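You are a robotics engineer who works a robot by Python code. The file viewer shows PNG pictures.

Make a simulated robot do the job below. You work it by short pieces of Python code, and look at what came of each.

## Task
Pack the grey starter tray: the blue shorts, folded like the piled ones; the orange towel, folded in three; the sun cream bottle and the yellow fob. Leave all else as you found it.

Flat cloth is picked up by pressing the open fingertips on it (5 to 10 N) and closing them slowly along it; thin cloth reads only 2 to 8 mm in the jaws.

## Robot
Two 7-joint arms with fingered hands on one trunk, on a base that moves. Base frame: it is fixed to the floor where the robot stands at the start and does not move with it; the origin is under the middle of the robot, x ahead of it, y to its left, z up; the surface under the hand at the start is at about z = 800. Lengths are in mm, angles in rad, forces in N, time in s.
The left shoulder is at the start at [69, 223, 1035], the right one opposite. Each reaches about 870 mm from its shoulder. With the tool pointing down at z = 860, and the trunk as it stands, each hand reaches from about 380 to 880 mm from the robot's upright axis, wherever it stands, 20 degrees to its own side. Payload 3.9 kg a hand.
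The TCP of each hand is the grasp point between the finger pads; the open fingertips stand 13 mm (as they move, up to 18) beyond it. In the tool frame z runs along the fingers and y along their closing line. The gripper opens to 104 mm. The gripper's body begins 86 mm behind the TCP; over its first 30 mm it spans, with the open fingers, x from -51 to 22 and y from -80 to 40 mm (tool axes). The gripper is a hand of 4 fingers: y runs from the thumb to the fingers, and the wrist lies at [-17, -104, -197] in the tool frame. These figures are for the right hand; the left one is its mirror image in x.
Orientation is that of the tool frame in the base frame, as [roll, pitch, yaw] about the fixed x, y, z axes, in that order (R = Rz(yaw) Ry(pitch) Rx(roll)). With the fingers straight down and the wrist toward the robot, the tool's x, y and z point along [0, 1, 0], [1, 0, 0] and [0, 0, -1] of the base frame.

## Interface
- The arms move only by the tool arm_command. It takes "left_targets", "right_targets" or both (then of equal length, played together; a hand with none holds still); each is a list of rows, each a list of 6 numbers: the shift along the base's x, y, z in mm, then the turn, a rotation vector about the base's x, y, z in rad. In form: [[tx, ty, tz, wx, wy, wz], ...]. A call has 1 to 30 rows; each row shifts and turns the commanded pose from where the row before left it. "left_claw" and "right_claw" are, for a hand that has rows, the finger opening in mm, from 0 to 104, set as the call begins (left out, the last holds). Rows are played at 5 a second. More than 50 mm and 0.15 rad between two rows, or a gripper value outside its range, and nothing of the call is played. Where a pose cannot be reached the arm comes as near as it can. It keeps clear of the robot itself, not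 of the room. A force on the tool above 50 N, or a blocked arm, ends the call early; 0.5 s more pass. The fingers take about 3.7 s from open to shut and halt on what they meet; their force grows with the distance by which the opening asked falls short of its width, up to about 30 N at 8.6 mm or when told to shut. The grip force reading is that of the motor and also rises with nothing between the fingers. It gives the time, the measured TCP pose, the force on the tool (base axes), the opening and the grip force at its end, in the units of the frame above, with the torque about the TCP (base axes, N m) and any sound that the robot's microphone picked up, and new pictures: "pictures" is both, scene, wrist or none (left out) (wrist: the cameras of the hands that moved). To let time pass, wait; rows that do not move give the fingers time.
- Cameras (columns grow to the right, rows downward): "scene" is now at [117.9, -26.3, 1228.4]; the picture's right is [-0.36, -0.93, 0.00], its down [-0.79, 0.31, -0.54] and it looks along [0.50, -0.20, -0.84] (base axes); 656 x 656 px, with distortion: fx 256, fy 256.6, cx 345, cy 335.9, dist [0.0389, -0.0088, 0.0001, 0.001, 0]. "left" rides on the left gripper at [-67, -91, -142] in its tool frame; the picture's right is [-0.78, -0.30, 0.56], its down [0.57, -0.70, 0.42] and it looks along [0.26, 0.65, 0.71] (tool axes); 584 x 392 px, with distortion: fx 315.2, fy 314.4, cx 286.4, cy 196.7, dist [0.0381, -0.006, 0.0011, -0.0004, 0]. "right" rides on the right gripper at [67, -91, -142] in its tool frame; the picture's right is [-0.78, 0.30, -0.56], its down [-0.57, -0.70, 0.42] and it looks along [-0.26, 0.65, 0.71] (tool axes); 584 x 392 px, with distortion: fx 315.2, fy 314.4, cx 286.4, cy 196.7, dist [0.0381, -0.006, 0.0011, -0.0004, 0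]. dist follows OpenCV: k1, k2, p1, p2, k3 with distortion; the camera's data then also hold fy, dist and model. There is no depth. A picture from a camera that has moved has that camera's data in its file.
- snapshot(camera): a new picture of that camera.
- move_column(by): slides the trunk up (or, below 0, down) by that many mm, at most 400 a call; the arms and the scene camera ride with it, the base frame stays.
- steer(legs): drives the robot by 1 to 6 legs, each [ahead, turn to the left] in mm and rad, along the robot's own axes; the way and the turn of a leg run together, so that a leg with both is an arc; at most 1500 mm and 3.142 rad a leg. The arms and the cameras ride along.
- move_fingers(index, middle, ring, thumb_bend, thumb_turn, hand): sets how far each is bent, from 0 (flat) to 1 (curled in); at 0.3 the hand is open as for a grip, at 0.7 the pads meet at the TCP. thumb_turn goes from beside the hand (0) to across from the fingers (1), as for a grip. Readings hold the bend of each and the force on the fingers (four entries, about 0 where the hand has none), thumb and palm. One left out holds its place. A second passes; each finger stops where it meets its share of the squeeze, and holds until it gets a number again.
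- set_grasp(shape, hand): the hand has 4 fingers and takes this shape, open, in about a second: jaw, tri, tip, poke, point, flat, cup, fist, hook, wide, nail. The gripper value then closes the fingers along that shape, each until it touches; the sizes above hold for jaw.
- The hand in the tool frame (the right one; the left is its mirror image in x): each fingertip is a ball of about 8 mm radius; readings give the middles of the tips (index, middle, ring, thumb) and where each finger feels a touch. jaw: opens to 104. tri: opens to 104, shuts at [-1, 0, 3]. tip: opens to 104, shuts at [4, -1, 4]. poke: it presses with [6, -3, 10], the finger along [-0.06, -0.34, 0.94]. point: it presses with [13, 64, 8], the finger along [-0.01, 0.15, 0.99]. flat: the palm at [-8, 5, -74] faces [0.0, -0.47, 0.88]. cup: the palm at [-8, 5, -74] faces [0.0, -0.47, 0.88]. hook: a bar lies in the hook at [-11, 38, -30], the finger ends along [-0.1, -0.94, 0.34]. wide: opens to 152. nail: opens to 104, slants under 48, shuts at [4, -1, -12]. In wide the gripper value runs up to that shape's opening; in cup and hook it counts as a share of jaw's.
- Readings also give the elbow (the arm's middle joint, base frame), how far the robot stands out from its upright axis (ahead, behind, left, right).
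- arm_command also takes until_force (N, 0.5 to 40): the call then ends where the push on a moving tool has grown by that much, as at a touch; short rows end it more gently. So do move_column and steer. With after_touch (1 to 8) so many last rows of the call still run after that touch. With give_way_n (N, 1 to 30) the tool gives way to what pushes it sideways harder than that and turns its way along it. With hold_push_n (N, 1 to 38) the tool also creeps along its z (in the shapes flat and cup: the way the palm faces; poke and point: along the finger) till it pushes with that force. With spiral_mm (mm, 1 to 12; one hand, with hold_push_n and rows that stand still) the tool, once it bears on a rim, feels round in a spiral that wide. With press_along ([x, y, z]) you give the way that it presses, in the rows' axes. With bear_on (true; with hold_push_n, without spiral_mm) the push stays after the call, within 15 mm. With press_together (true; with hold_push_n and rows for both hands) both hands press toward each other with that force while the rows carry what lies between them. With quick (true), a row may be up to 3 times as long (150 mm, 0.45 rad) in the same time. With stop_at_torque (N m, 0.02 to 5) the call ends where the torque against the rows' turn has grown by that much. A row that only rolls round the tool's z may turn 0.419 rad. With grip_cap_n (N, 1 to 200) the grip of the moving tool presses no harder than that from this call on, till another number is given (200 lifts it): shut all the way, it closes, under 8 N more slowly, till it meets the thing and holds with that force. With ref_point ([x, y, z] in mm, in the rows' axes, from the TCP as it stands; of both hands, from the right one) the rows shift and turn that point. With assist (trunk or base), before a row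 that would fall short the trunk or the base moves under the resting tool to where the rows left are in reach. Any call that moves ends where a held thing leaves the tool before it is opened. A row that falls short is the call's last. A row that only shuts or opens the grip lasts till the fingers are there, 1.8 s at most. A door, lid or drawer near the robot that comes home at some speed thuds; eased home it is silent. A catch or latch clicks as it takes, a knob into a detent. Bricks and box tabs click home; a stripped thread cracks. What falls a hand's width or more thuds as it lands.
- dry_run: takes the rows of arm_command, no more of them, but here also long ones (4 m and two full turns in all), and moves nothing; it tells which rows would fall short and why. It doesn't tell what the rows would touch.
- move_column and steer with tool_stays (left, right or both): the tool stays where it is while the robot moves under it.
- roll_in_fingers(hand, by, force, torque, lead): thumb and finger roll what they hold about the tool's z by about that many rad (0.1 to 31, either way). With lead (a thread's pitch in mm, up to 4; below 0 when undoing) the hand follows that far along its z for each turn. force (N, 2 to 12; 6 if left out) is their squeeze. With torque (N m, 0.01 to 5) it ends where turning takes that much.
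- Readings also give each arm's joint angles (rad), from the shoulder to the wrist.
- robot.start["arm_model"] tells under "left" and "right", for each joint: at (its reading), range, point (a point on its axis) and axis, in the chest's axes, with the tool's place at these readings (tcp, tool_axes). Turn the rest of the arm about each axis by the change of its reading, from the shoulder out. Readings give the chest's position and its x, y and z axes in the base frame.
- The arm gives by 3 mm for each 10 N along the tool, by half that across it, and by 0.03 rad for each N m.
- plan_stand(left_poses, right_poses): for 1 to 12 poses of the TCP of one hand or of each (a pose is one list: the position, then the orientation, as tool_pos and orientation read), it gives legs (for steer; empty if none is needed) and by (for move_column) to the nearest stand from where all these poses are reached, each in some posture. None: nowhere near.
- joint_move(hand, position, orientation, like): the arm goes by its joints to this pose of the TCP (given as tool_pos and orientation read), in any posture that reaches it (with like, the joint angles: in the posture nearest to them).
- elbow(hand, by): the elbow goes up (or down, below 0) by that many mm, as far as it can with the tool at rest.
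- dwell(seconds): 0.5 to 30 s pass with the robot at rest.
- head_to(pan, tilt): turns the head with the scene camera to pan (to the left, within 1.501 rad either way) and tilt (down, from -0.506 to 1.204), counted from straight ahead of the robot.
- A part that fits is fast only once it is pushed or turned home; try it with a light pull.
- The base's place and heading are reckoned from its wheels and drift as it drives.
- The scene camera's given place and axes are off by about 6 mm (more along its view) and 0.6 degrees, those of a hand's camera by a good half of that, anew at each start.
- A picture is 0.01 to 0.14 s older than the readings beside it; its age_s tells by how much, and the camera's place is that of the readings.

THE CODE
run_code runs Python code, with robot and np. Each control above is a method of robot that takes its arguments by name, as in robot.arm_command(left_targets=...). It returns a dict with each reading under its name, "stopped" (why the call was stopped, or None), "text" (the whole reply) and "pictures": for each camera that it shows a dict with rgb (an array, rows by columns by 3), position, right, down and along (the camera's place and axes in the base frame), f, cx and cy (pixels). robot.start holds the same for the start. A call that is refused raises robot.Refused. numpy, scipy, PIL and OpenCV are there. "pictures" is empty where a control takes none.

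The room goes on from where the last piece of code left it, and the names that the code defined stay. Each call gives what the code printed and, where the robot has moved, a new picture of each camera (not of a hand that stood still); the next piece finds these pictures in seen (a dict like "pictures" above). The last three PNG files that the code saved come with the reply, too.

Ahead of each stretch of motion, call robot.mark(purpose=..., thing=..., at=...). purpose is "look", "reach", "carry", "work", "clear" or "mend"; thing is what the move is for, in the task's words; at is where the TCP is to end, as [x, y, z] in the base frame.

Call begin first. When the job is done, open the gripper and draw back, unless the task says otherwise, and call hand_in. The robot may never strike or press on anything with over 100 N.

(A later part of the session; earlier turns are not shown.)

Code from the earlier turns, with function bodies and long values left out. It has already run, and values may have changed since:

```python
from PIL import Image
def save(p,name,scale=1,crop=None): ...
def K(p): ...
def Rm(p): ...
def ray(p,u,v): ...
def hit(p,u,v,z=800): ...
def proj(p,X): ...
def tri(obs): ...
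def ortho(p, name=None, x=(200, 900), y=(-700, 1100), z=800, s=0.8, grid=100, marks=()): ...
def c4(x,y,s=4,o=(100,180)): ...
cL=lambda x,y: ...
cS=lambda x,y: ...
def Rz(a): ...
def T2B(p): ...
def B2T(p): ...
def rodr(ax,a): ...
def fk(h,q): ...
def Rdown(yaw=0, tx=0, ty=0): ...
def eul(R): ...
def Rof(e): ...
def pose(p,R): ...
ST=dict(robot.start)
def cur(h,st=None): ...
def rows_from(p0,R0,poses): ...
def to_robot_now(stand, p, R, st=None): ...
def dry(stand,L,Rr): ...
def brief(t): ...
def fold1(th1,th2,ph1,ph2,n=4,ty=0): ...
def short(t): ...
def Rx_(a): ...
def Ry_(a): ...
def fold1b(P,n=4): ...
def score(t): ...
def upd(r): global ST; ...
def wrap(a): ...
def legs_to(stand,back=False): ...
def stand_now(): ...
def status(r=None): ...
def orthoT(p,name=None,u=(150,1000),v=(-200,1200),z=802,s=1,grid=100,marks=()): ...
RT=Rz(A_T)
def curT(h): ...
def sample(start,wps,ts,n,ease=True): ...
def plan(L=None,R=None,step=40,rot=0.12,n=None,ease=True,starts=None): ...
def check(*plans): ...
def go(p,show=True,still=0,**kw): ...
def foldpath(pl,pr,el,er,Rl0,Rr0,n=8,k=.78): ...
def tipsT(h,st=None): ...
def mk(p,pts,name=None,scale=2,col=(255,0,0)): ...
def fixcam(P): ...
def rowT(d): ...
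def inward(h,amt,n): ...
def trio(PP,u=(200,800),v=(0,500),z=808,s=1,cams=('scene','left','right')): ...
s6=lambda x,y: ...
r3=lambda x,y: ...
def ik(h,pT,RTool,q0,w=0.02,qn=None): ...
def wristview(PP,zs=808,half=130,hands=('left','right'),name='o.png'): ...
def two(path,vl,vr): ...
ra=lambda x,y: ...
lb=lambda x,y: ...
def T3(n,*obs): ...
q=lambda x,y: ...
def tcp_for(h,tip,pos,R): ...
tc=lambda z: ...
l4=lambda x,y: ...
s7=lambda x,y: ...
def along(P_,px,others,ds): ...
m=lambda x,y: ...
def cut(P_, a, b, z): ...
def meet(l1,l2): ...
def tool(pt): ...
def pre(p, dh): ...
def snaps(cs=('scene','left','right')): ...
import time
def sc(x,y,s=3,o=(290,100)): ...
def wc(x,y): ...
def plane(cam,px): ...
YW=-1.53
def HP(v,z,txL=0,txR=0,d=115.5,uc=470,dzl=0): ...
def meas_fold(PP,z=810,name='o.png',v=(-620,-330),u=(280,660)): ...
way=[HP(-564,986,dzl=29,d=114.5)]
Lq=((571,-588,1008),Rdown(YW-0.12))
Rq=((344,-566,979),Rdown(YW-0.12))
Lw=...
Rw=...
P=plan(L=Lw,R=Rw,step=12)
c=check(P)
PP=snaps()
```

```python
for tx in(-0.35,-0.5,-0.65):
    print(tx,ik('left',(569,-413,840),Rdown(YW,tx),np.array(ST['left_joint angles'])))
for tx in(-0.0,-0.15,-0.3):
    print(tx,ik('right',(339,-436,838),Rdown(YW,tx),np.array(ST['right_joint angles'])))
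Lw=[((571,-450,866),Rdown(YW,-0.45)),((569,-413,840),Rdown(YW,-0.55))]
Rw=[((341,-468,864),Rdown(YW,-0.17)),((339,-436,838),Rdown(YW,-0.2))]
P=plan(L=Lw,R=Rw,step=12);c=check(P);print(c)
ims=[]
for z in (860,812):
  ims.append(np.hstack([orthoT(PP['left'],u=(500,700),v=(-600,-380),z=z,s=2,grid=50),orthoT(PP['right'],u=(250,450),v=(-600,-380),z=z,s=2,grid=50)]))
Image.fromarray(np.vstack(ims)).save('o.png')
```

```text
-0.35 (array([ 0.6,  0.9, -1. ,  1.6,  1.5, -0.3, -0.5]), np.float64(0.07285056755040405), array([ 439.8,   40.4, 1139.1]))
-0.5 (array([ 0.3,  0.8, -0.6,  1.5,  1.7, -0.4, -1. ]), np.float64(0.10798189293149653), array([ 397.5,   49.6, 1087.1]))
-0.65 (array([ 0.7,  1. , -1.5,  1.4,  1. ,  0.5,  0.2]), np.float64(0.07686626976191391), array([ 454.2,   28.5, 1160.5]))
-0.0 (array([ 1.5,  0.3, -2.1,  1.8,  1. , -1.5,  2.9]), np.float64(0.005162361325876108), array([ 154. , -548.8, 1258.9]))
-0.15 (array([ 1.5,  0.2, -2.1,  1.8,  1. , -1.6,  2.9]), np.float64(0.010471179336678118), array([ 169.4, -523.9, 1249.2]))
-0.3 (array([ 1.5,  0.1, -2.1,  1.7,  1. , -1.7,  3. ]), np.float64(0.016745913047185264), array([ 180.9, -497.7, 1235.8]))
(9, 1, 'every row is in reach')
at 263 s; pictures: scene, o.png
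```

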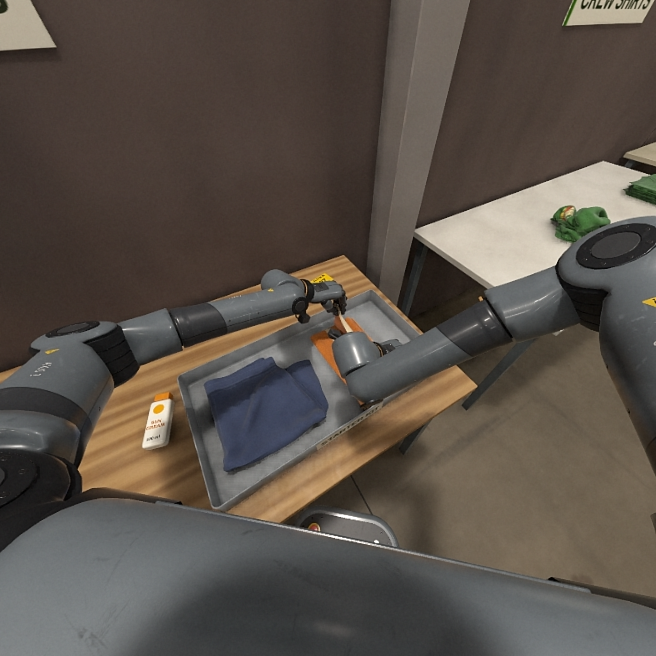

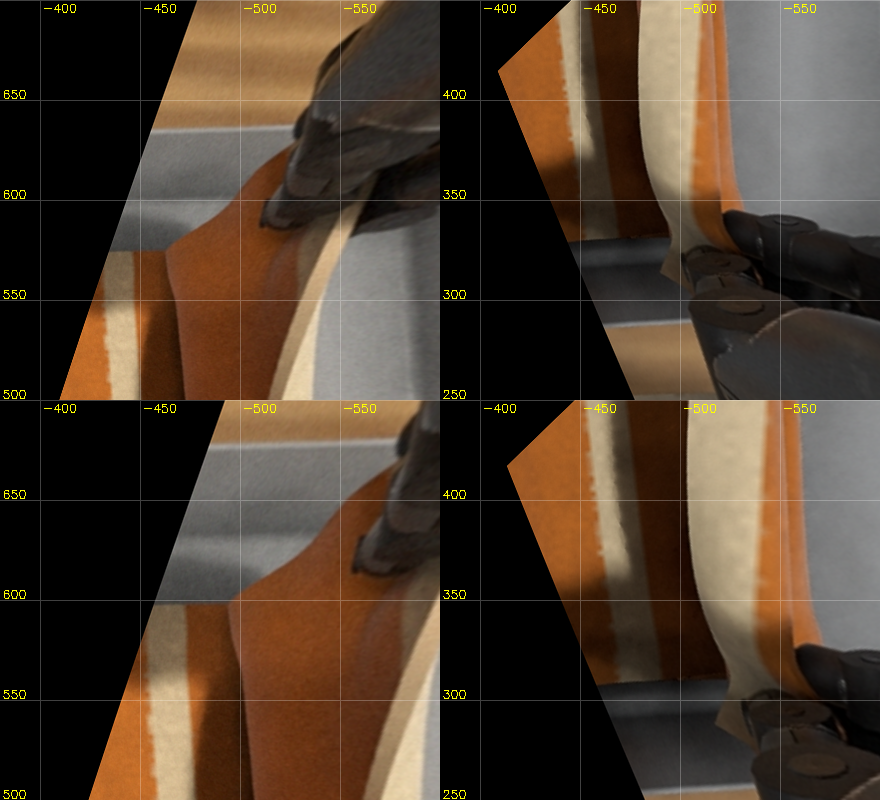

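```python
Lw=[((573,-450,866),Rdown(YW,-0.42)),((572,-413,842),Rdown(YW,-0.48))]
Rw=[((343,-468,864),Rdown(YW,-0.15)),((342,-436,840),Rdown(YW,-0.15))]
P=plan(L=Lw,R=Rw,step=11);c=check(P);print(c);assert 'every' in c[2]
r=go(P,still=1)
PP=snaps()
meas_fold(PP,z=815)
ims=[]
for z in (818,):
  ims.append(np.hstack([orthoT(PP['left'],u=(400,680),v=(-600,-330),z=z,s=2.2,grid=50),orthoT(PP['right'],u=(250,530),v=(-600,-330),z=z,s=2.2,grid=50)]))
Image.fromarray(np.vstack(ims)).save('w.png')
```

```text
(10, 1, 'every row is in reach')
t 265.2 stopped None stand (np.float64(-6.5), np.float64(-148.8), -0.678) chest z 1279.6
  left T [ 572.  -412.8  842. ] F [-0.8, -0.3, -0.2] open 0.0 grip 30.3 ff [0.1, 0.0, 0.0, 0.1, 0.0, 0.1] q [0.452, 0.89, -0.799, 1.527, 1.868, -0.319, -0.986]
  right T [ 342.2 -436.6  840.4] F [1.6, -0.3, 0.3] open 0.0 grip 30.2 ff [0.0, 0.0, 0.0, 0.0, 0.0, 0.0] q [1.485, 0.227, -2.068, 1.766, 1.021, -1.597, 2.916]
  # left joints allow a turn about the tool's z of: [2.793, 0.0]
  # right joints allow a turn about the tool's z of: [0.524, -6.283]
at 265 s; pictures: scene, right, left, o.png, w.png
```

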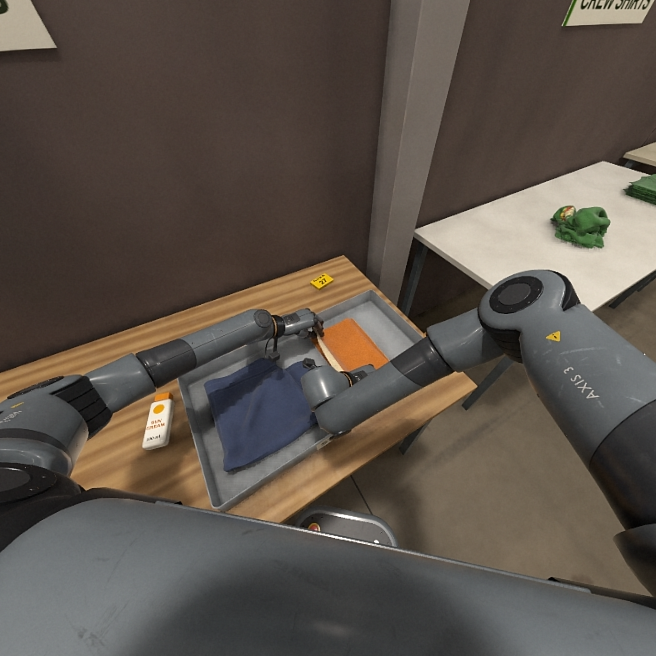

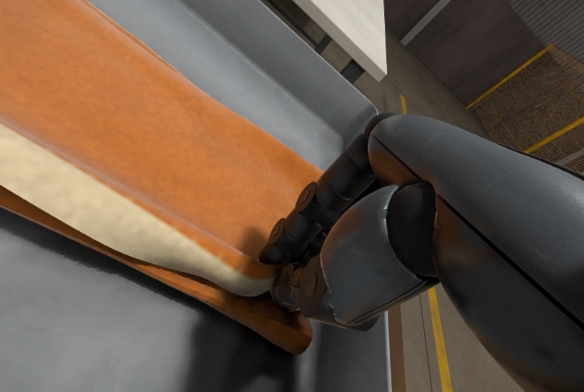

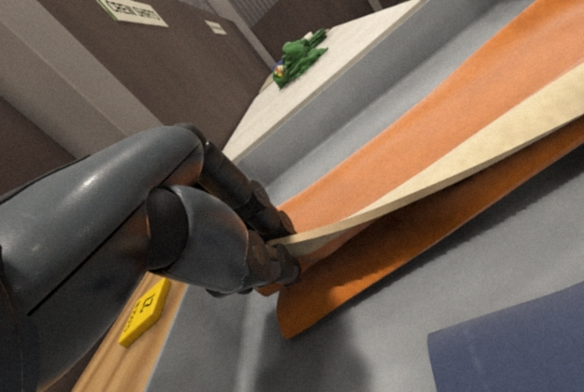

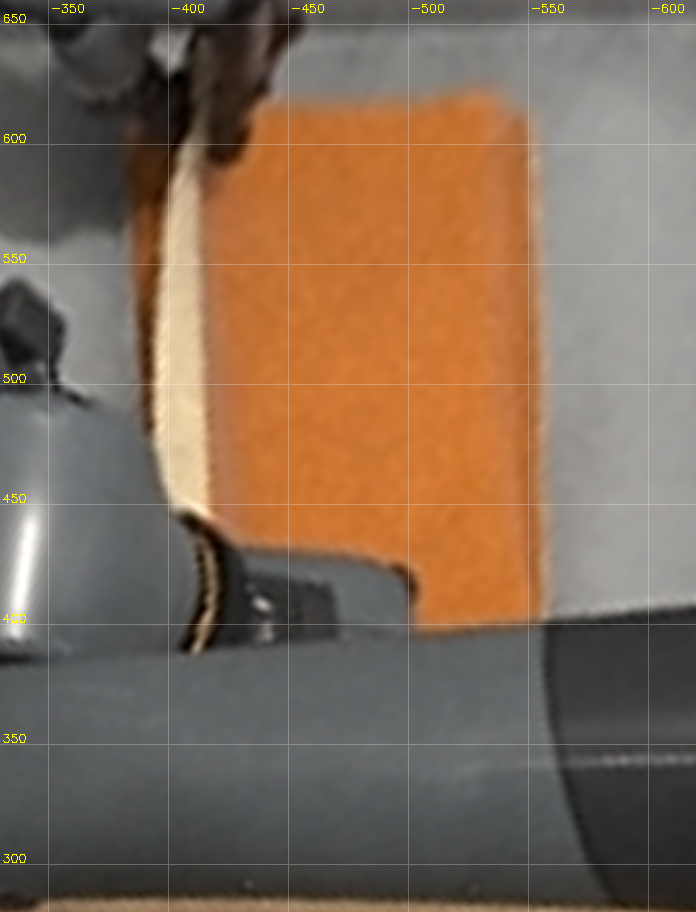

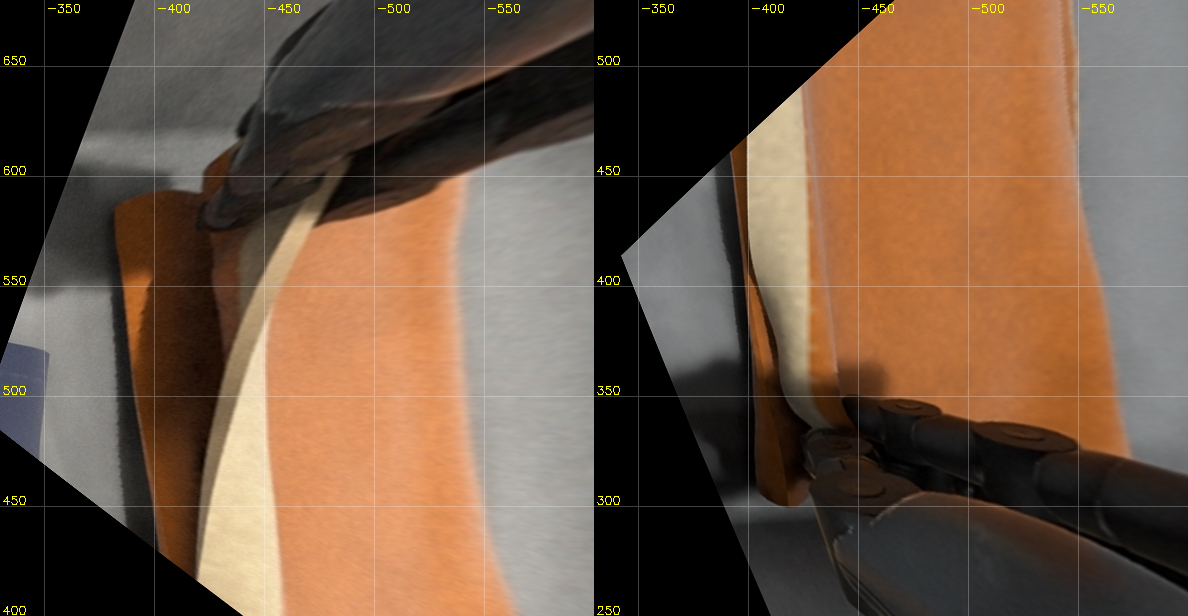

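```python
save(PP['right'],'r.png',4,crop=(170,190,400,380));save(PP['left'],'l.png',4,crop=(200,170,430,360));print(tipsT('right'),tipsT('left'))
save(PP['left'],'l2.png',4,crop=(400,0,584,200))
```

```text
[[ 349.5 -437.1  837.3]
 [ 331.3 -445.9  834.4]
 [ 312.6 -433.2  842.1]
 [ 333.4 -425.   836.2]] [[ 565.6 -421.1  840.6]
 [ 583.3 -418.9  839.4]
 [ 600.6 -411.9  841.8]
 [ 573.1 -408.3  835.9]]
at 265 s; pictures: r.png, l.png, l2.png
```

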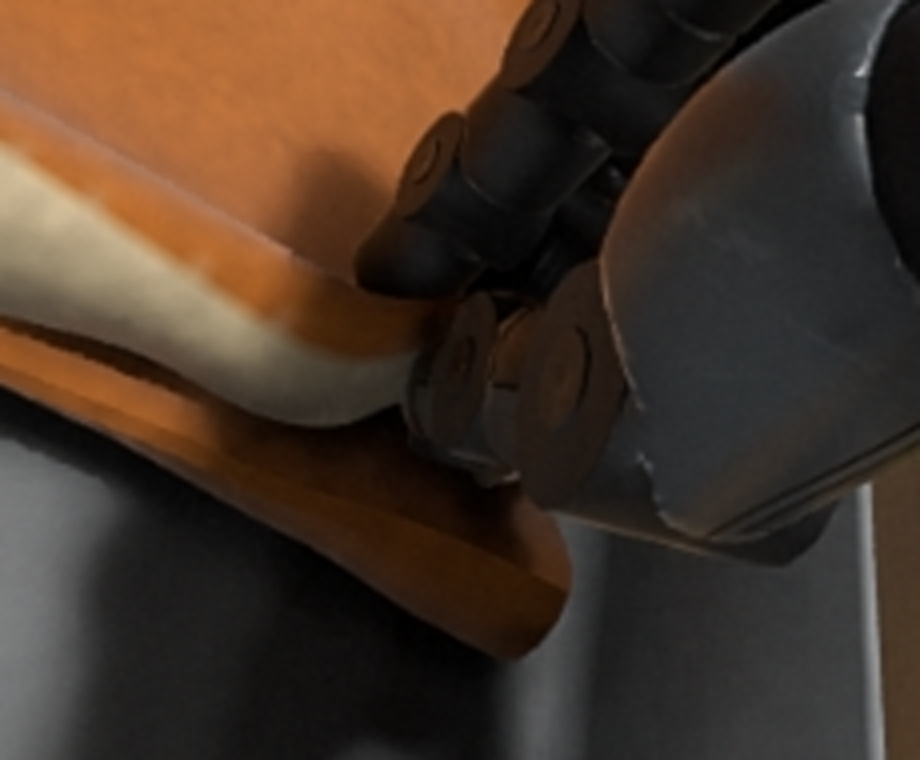

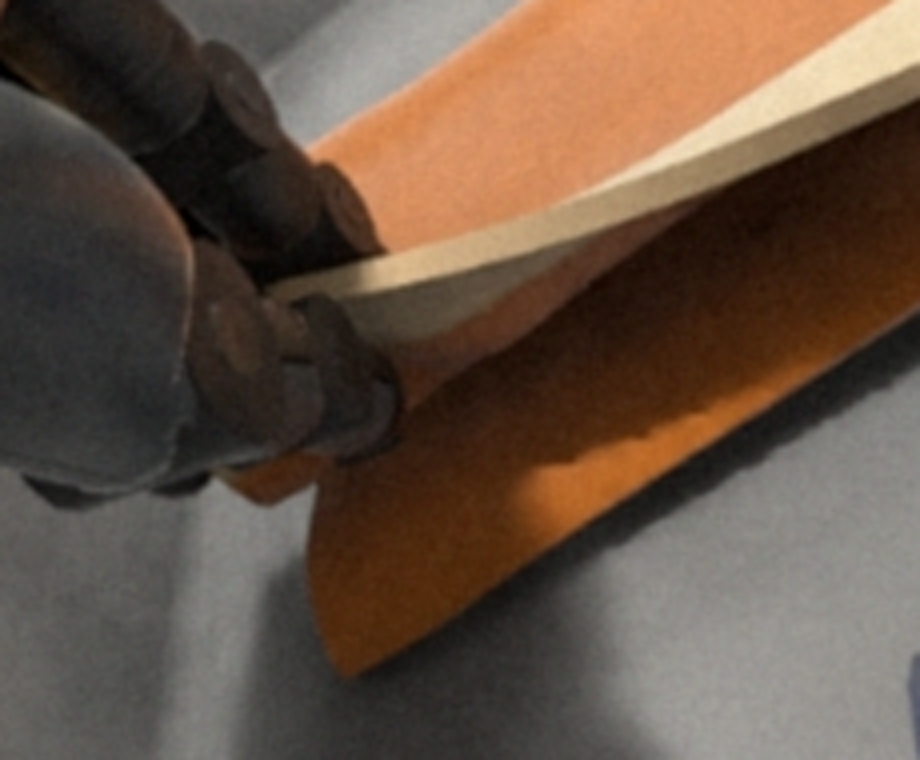

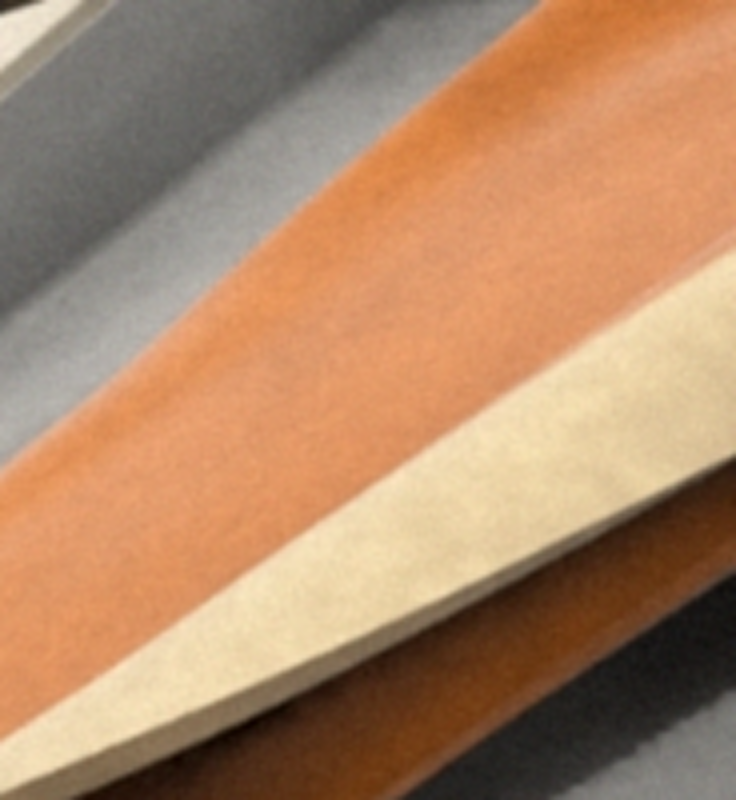

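```python
robot.mark(purpose='clear',thing='orange towel',at=T2B([572,-385,865]).tolist())
Lw=[((572,-411,846),Rdown(YW,-0.48)),((572,-408,848),Rdown(YW,-0.48)),((572,-385,864),Rdown(YW,-0.45))]
Rw=[((342,-438,850),Rdown(YW,-0.1)),((342,-440,854),Rdown(YW,-0.05)),((342,-440,854),Rdown(YW,-0.03))]
Pa=plan(L=Lw[:2],R=Rw[:2],n=6)
Pb=plan(L=Lw[2:],R=Rw[2:],n=3,starts={'left':Lw[1],'right':Rw[1]})
P={k:Pa[k]+Pb[k] for k in Pa}
c=check(P);print(c);assert 'every' in c[2]
r=go(P,left_claw=40)
PP=snaps()
save(PP['right'],'r.png',4,crop=(170,190,400,380));meas_fold(PP,z=815)
```

```text
(9, 1, 'every row is in reach')
t 267.5 stopped None stand (np.float64(-6.5), np.float64(-148.8), -0.678) chest z 1278.6
  left T [ 572.1 -385.1  863.4] F [0.4, 0.1, 0.1] open 40.1 grip 0.0 ff [0.0, 0.1, 0.1, 0.0, 0.0, 0.0] q [0.452, 1.031, -0.831, 1.649, 1.899, -0.305, -0.922]
  right T [ 341.3 -440.   852.9] F [0.4, 0.0, -0.2] open 0.0 grip 29.9 ff [0.0, 0.0, 0.0, 0.0, 0.1, 0.1] q [1.503, 0.34, -2.019, 1.848, 1.031, -1.517, 2.857]
  # left joints allow a turn about the tool's z of: [2.967, 0.0]
  # right joints allow a turn about the tool's z of: [0.524, -6.283]
at 267 s; pictures: scene, right, left, r.png, o.png
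```

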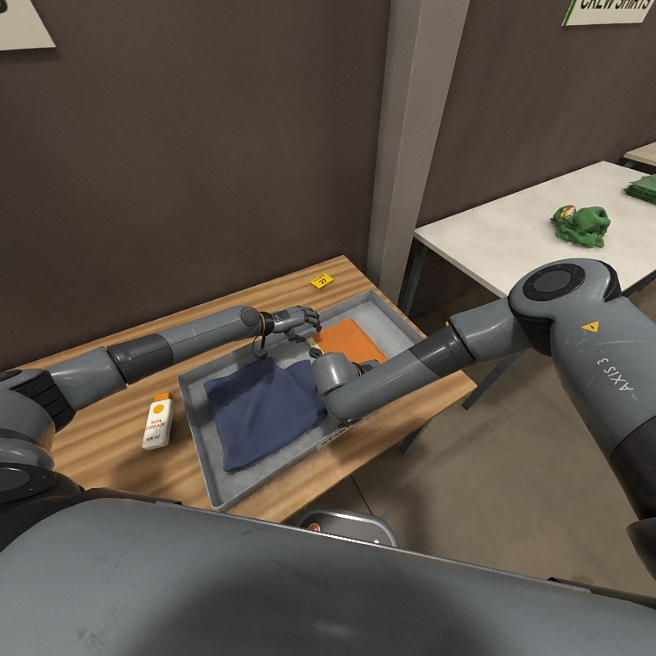

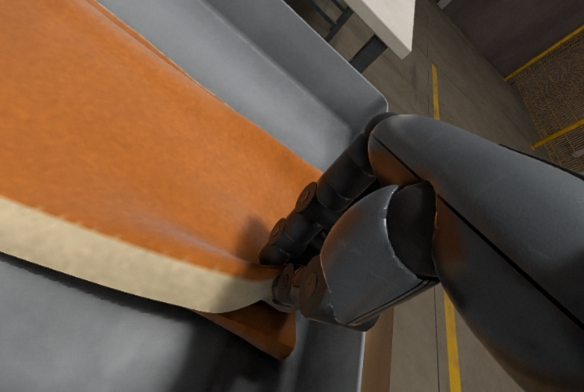

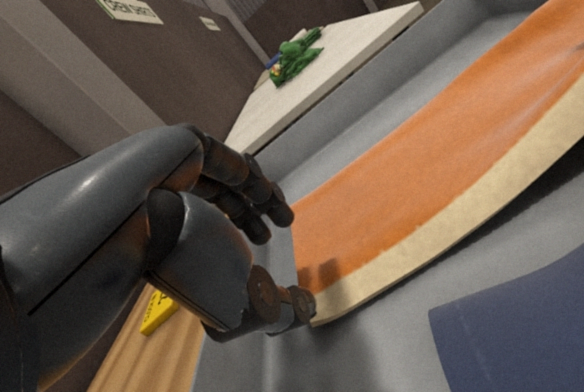

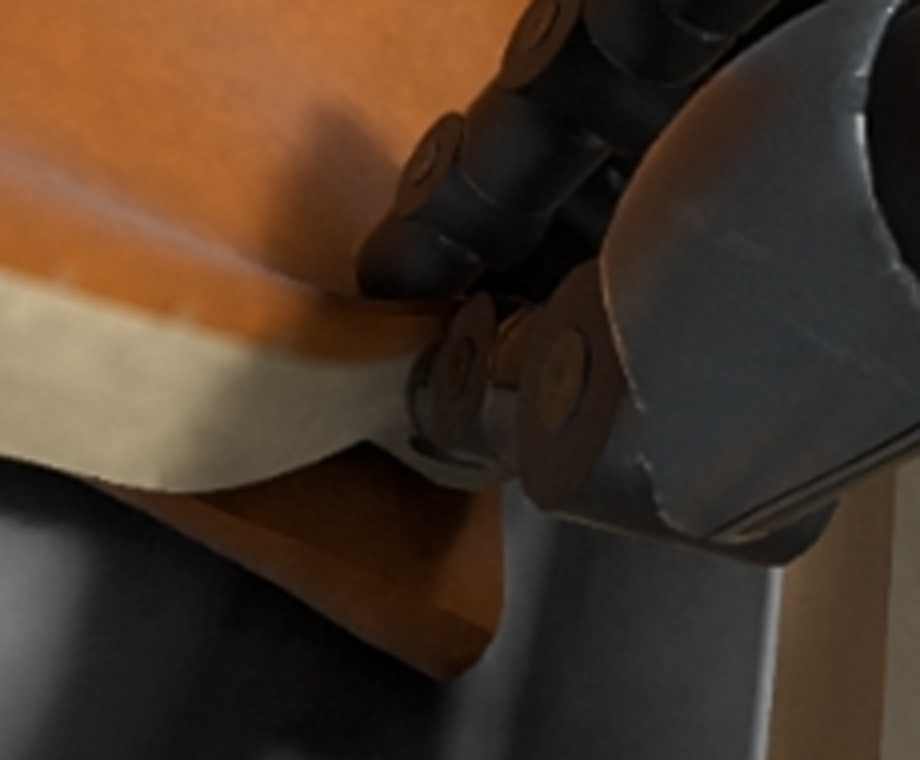

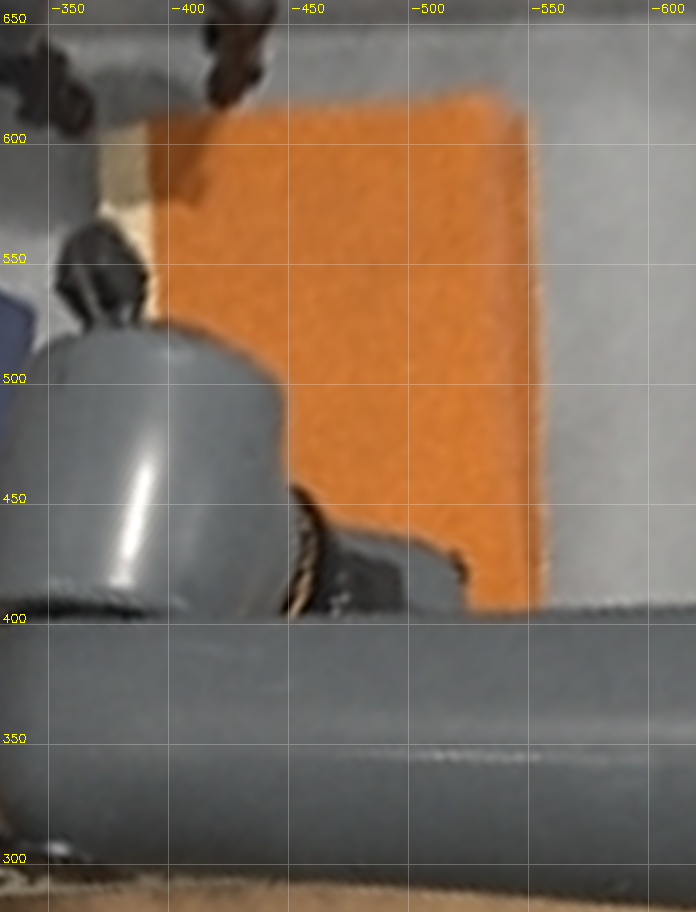

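```python
robot.mark(purpose='clear',thing='orange towel',at=T2B([350,-445,900]).tolist())
Rw=[((342,-444,853),Rdown(YW,0)),((342,-445,855),Rdown(YW,0))]
Pa=plan(R=Rw,n=7)
Pb=plan(R=[((350,-447,900),Rdown(YW+0.1,0))],n=3,starts={'right':Rw[1]})
P={k:Pa[k]+Pb[k] for k in Pa}
c=check(P);print(c);assert 'every' in c[2]
r=go(P,right_claw=60)
PP=snaps()
Image.fromarray(np.hstack([orthoT(PP['left'],u=(280,660),v=(-600,-330),z=818,s=2,grid=50),orthoT(PP['right'],u=(280,660),v=(-600,-330),z=818,s=2,grid=50)])).save('w.png')
```

```text
(10, 1, 'every row is in reach')
t 270.1 stopped None stand (np.float64(-6.5), np.float64(-148.8), -0.678) chest z 1279.9
  left T [ 571.8 -385.   862.7] F [0.6, 0.1, -0.4] open 40.1 grip 0.1 ff [0.1, 0.0, 0.1, 0.0, 0.1, 0.0] q [0.459, 1.031, -0.841, 1.646, 1.892, -0.305, -0.908]
  right T [ 350.4 -447.4  900.4] F [0.3, -0.3, 0.1] open 61.2 grip 0.1 ff [0.0, 0.0, 0.1, 0.1, 0.0, 0.0] q [1.599, 0.45, -1.986, 1.97, 1.03, -1.487, 2.758]
  # right joints allow a turn about the tool's z of: [0.524, -6.283]
at 270 s; pictures: scene, right, w.png
```

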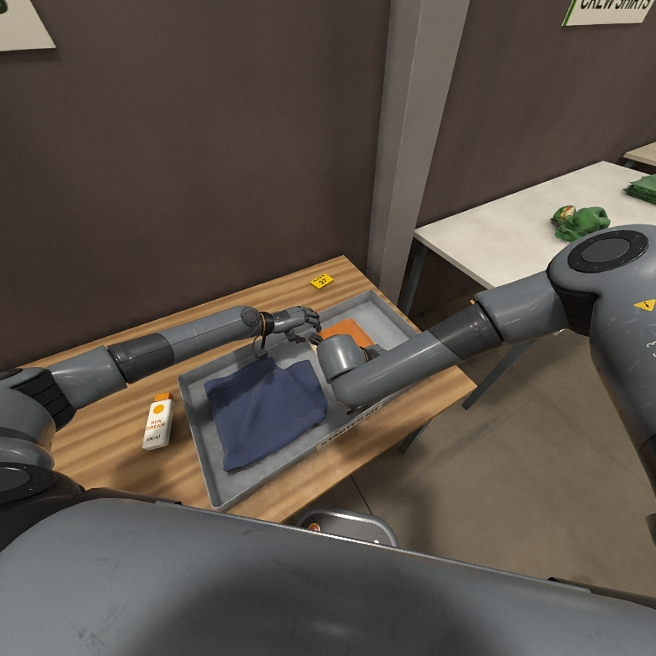

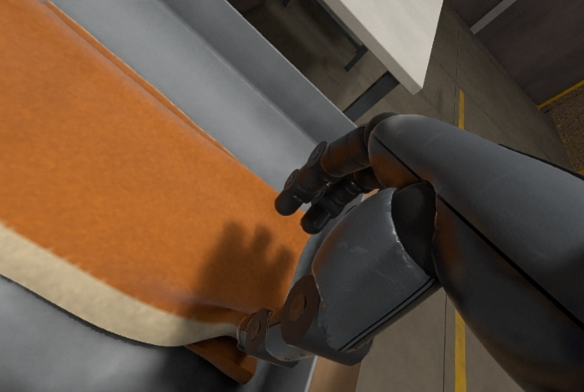

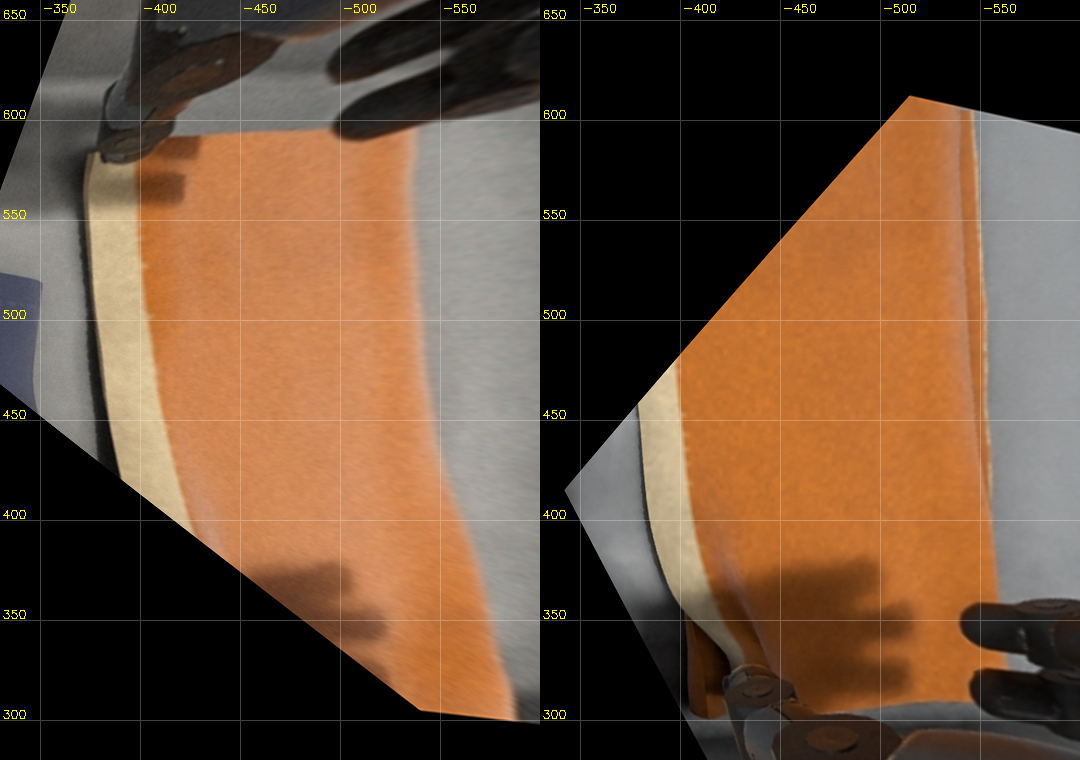

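```python
PP=snaps()
im=PP['right']['rgb'].astype(float);im=np.clip(255*(im/255)**0.6,0,255).astype(np.uint8)
save(im,'r.png',5,crop=(130,270,330,392));print(tipsT('right'))
save(PP['left'],'l.png',2)
```

```text
[[ 365.2 -484.   896.5]
 [ 344.7 -486.   896.5]
 [ 323.6 -490.   900.2]
 [ 344.9 -409.   897.4]]
at 270 s; pictures: r.png, l.png
```

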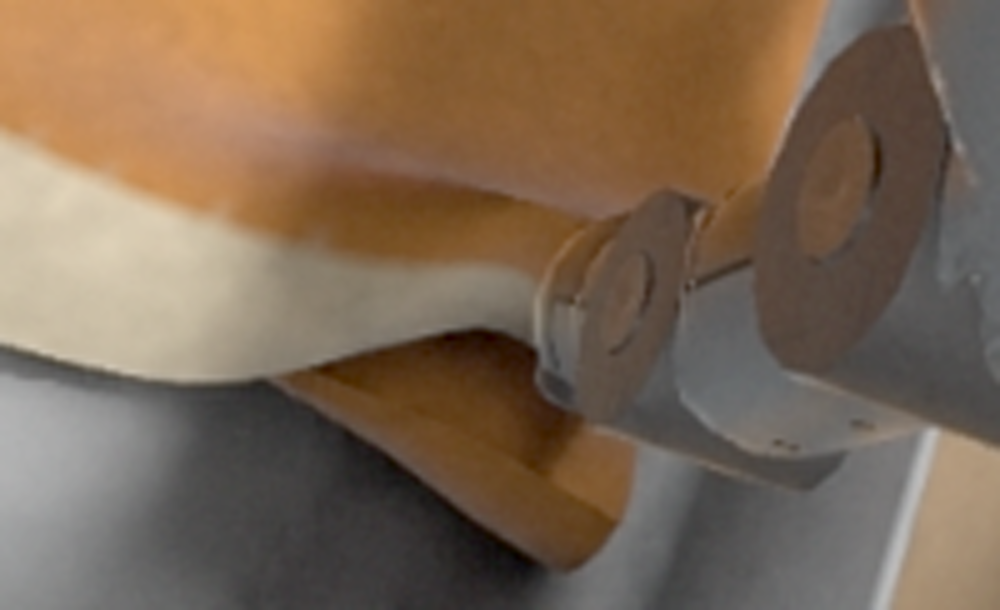

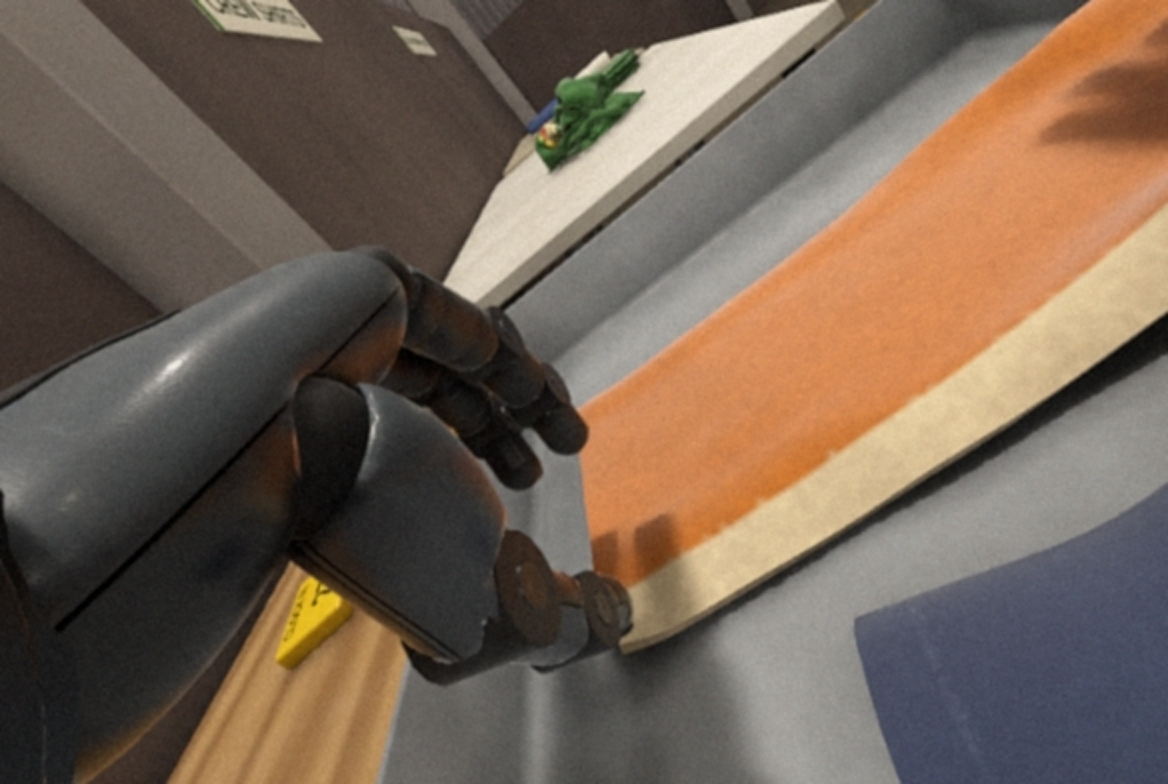

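```python
save(orthoT(PP['scene'],u=(440,660),v=(-40,150),z=828,s=4,grid=50),'o.png')
def campose(h,pT,RTool):
    p0,R0=cur(h);c=PP[h];M=(RT@RTool)@R0.T
    q=dict(c);q['position']=RT@np.array(pT,float)+M@(np.array(c['position'])-p0)
    for k in('right','down','along'): q[k]=M@np.array(c[k])
    return q
for pos,R in [((560,-280,930),Rdown(YW-0.1,-0.3)),((555,-200,950),Rdown(YW-0.15,-0.25)),((550,-120,950),Rdown(YW-0.2,-0.15)),((555,-250,930),Rdown(YW-0.3,-0.3))]:
    q=campose('left',pos,R);print(pos,B2T(q['position']),proj(q,[RT@np.array(x,float) for x in[(310,-425,825),(350,-400,825)]]))
YB=-1.83
for tx in (0,-0.2):
  Lw=[((555,-250,930),Rdown(YW-0.3,-0.3)),((548,-60,930),Rdown(YB,tx)),((540,55,890),Rdown(YB,tx)),((540,55,815),Rdown(YB,tx))]
  print(check(plan(L=Lw)))
  q=np.array(ST['left_joint angles'])
  for w in Lw:
    q,e,el=ik('left',*w,q);print(q,round(e,1),el)
```

```text
(560, -280, 930) [ 500.  -147.1 1039.3] [[530.5  62.1]
 [510.4  98.1]]
(555, -200, 950) [ 501.1  -69.9 1065.6] [[450.9  64.8]
 [435.9  92.6]]
(550, -120, 950) [ 500.8    0.7 1077.4] [[382.8  43.7]
 [370.7  67.8]]
(555, -250, 930) [ 522.6 -107.8 1039.3] [[438.8  79.9]
 [428.5 107.1]]
(17, 1, 'every row is in reach')
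[ 0.2  1.4 -0.6  1.8  2.2 -0.7 -1.2] 0.0 [ 414.9  154.8 1225.3]
[ 0.1  1.9 -0.7  1.9  2.6 -0.7 -1.6] 0.0 [ 381.5  178.5 1368.6]
[ 0.6  2.  -1.5  1.7  2.9 -0.8 -2. ] 0.5 [ 377.   184.1 1366.5]
[ 0.4  1.7 -1.3  1.6  2.9 -0.8 -2.1] 0.1 [ 399.5  178.6 1307.3]
(17, 1, 'every row is in reach')
[ 0.2  1.4 -0.6  1.8  2.2 -0.7 -1.2] 0.0 [ 414.9  154.8 1225.3]
[-0.4  1.8 -0.2  1.8  2.9 -0.9 -1.8] 0.2 [ 376.9  191.5 1341.7]
[-0.7  1.7 -0.1  1.5  2.9 -1.1 -2.1] 0.0 [ 354.2  215.8 1315.3]
[-0.4  1.4 -0.3  1.4  2.6 -1.1 -2. ] 0.0 [ 347.1  219.3 1235. ]
at 270 s; pictures: scene, o.png
```

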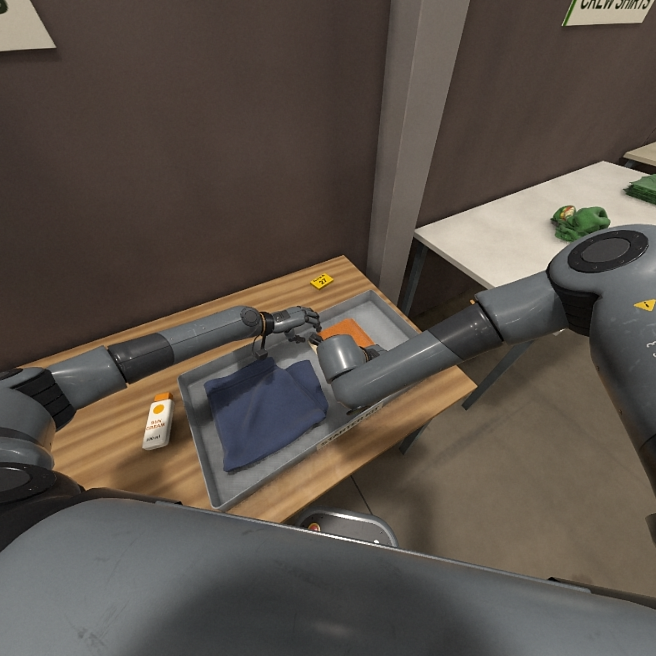

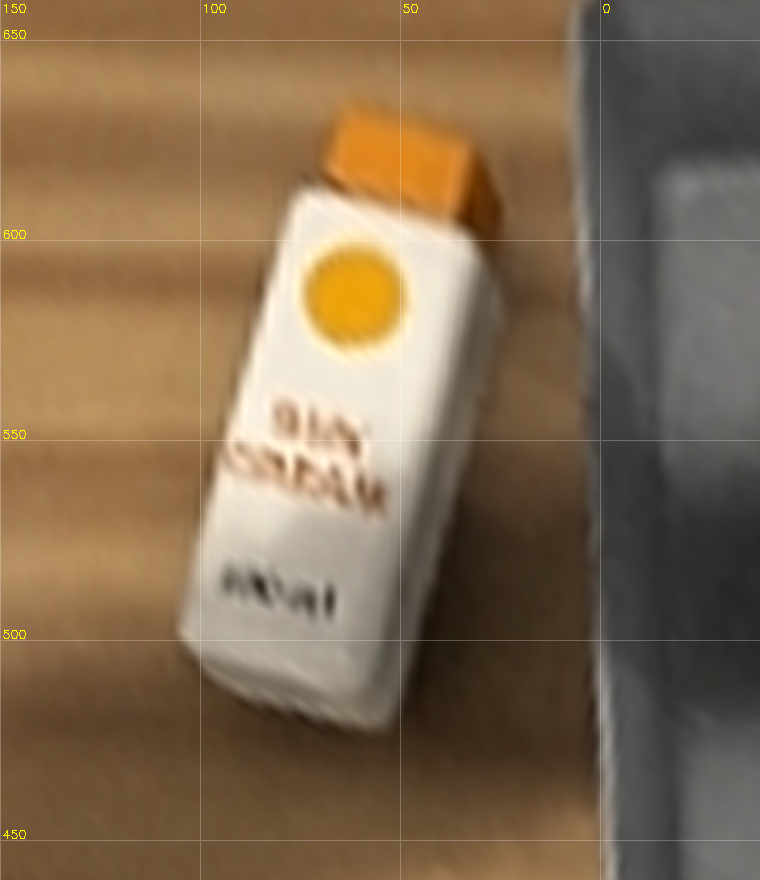

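```python
robot.mark(purpose='reach',thing='sun cream bottle',at=T2B([558,-265,925]).tolist())
P=plan(L=[((558,-265,925),Rdown(YW-0.25,-0.3))],step=35);c=check(P);print(c);assert 'every' in c[2]
r=go(P,left_claw=70)
PP=snaps()
def bright(p,g=0.65):
    return np.clip(255*(p['rgb']/255.)**g,0,255).astype(np.uint8)
px=proj(PP['left'],[RT@np.array([330,-420,825.])])[0];print(px)
x0,y0=int(px[0])-70,max(0,int(px[1])-55)
save(bright(PP['left']),'l.png',7,crop=(x0,y0,x0+140,y0+110));print(x0,y0)
```

```text
(4, 1, 'every row is in reach')
t 271.4 stopped None stand (np.float64(-6.5), np.float64(-148.8), -0.678) chest z 1279.9
  left T [ 558.  -265.6  925.7] F [0.3, -0.5, 0.3] open 69.3 grip 0.2 ff [0.0, 0.0, 0.0, 0.0, 0.0, 0.0] q [0.262, 1.358, -0.564, 1.852, 2.135, -0.681, -1.119]
  right T [ 350.5 -447.4  900.2] F [0.5, -0.2, 0.0] open 61.2 grip 0.1 ff [0.0, 0.0, 0.0, 0.0, 0.0, 0.1] q [1.599, 0.45, -1.986, 1.97, 1.03, -1.487, 2.758]
  # left joints allow a turn about the tool's z of: [2.618, -0.349]
[453.4  84.3]
383 29
at 271 s; pictures: scene, left, l.png
```

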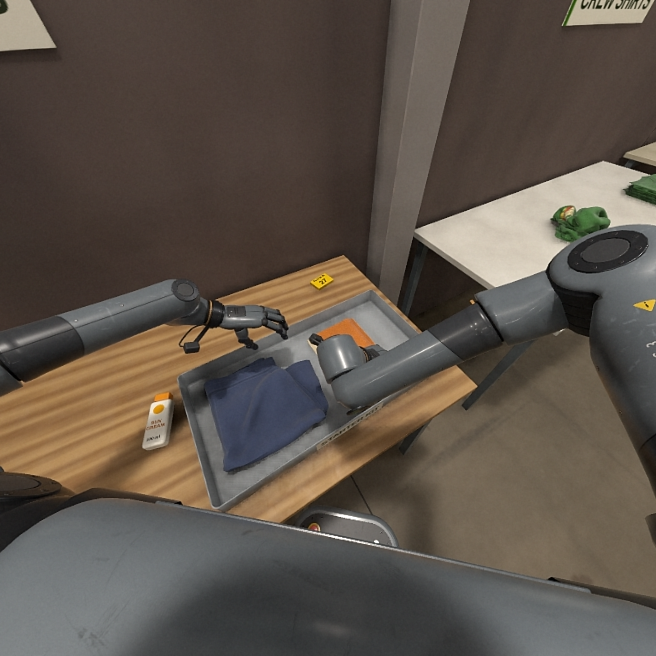

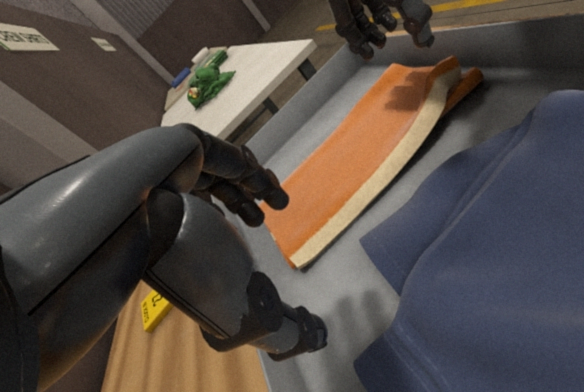

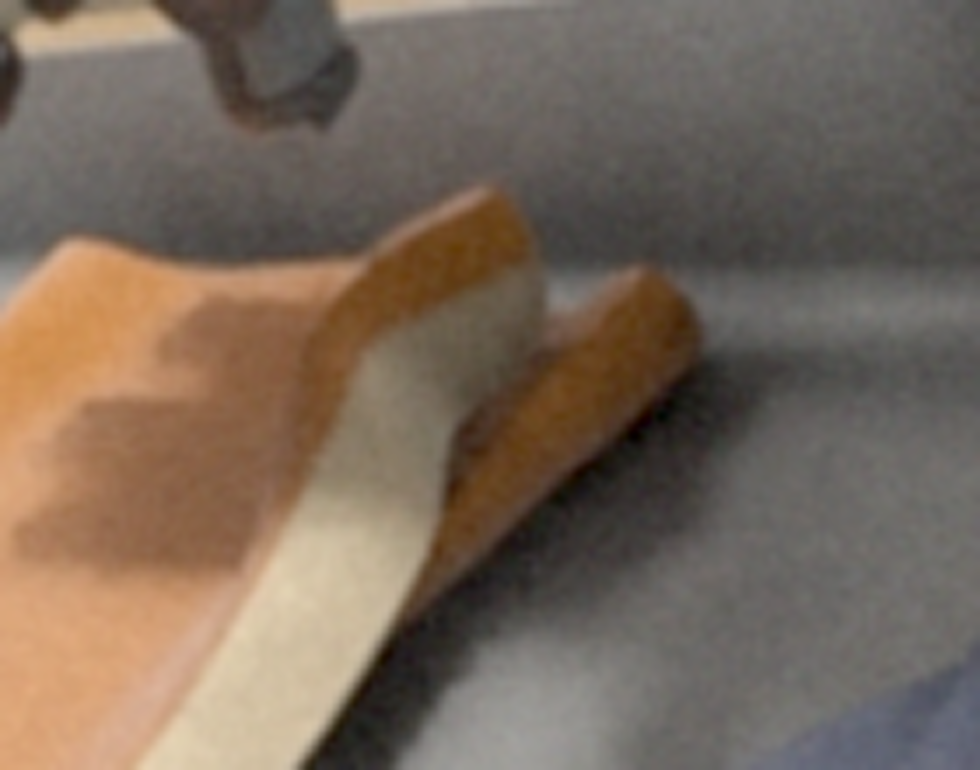

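```python
Lc,Rc=PP['left'],PP['right']
def lc(x,y): return ((x+.5)/7-.5+383,(y+.5)/7-.5+29)
def rc(x,y): return ((x+.5)/5-.5+130,(y+.5)/5-.5+270)
T3('arch',(Lc,*lc(455,430)),(Rc,*rc(480,330)))
T3('loop corner',(Lc,*lc(700,335)),(Rc,*rc(570,570)))
T3('band edge leaves loop',(Lc,*lc(405,620)),(Rc,*rc(275,378)))
def onu(cam,px,u):
    o=B2T(cam['position']);d=ray(cam,*px);d=RT.T@(d[1] if isinstance(d,tuple) else d);return o+(u-o[0])/d[0]*d
for u in(300,310): print('ridge end',onu(Lc,lc(487,187),u),'tip',onu(Lc,lc(540,350),u+5))
for u in(330,345): print('ridge mid',onu(Lc,lc(340,300),u))
for tx in(0.0,0.3,0.55):
    print(tx,ik('right',(339,-436,845),Rdown(YW,tx),np.array(ST['right_joint angles'])))
```

```text
arch [ 335.2 -421.7  822.9] [array([ 1.4, -0.9]), array([-1., -2.])]
loop corner [ 305.8 -406.8  817. ] [array([ 2. , -1.6]), array([-1.6, -2.9])]
band edge leaves loop [ 357.6 -406.8  812.3] [array([ 5.8, -3.7]), array([-4.5, -8.7])]
ridge end [ 300.  -448.6  835.4] tip [ 305.  -444.7  807.4]
ridge end [ 310.  -433.8  844.5] tip [ 315.  -429.8  818. ]
ridge mid [ 330.  -445.7  840. ]
ridge mid [ 345.  -420.3  855.5]
0.0 (array([ 1.5,  0.3, -2. ,  1.8,  1. , -1.5,  2.9]), np.float64(0.005490686821066336), array([ 150.5, -553.9, 1258.1]))
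0.3 (array([ 1.4,  0.5, -2. ,  1.9,  1.1, -1.2,  2.7]), np.float64(0.0078070033478168715), array([ 112.2, -594.8, 1265.7]))
0.55 (array([ 1.4,  0.7, -1.9,  1.9,  1.2, -1.1,  2.5]), np.float64(0.02005929121629885), array([  80.7, -617.5, 1261.5]))
at 271 s; pictures: none, as the robot has not moved
```

```python
robot.mark(purpose='mend',thing='orange towel, tented corner',at=T2B([338,-438,834]).tolist())
P=plan(R=[((340,-439,862),Rdown(YW,0.05)),((338,-438,834),Rdown(YW,0.05))],step=14);c=check(P);print(c);assert 'every' in c[2]
r=go(P,right_claw=44,show=False);print(r['stopped'],r['right_force'])
r=upd(robot.arm_command(right_targets=[[0.]*6]*8,right_claw=0));status(r)
PP=snaps()
save(bright(PP['left']),'l.png',7,crop=(x0,y0,x0+140,y0+110));save(bright(PP['right']),'r.png',4,crop=(170,190,400,380))
```

```text
(5, 1, 'every row is in reach')
None [0.4, -0.4, 0.1]
t 277.4 stopped None stand (np.float64(-6.5), np.float64(-148.8), -0.678) chest z 1278.9
  left T [ 558.2 -265.2  925.6] F [0.3, -0.2, 0.1] open 69.3 grip 0.0 ff [0.1, 0.1, 0.0, 0.0, 0.1, 0.0] q [0.26, 1.358, -0.562, 1.854, 2.135, -0.681, -1.121]
  right T [ 338.2 -437.8  834.6] F [0.5, -0.1, 0.6] open 0.0 grip 30.0 ff [0.0, 0.0, 0.0, 0.1, 0.1, 0.1] q [1.464, 0.375, -2.028, 1.847, 0.997, -1.428, 2.843]
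  # right joints allow a turn about the tool's z of: [0.698, -6.283]
at 277 s; pictures: scene, right, l.png, r.png
```

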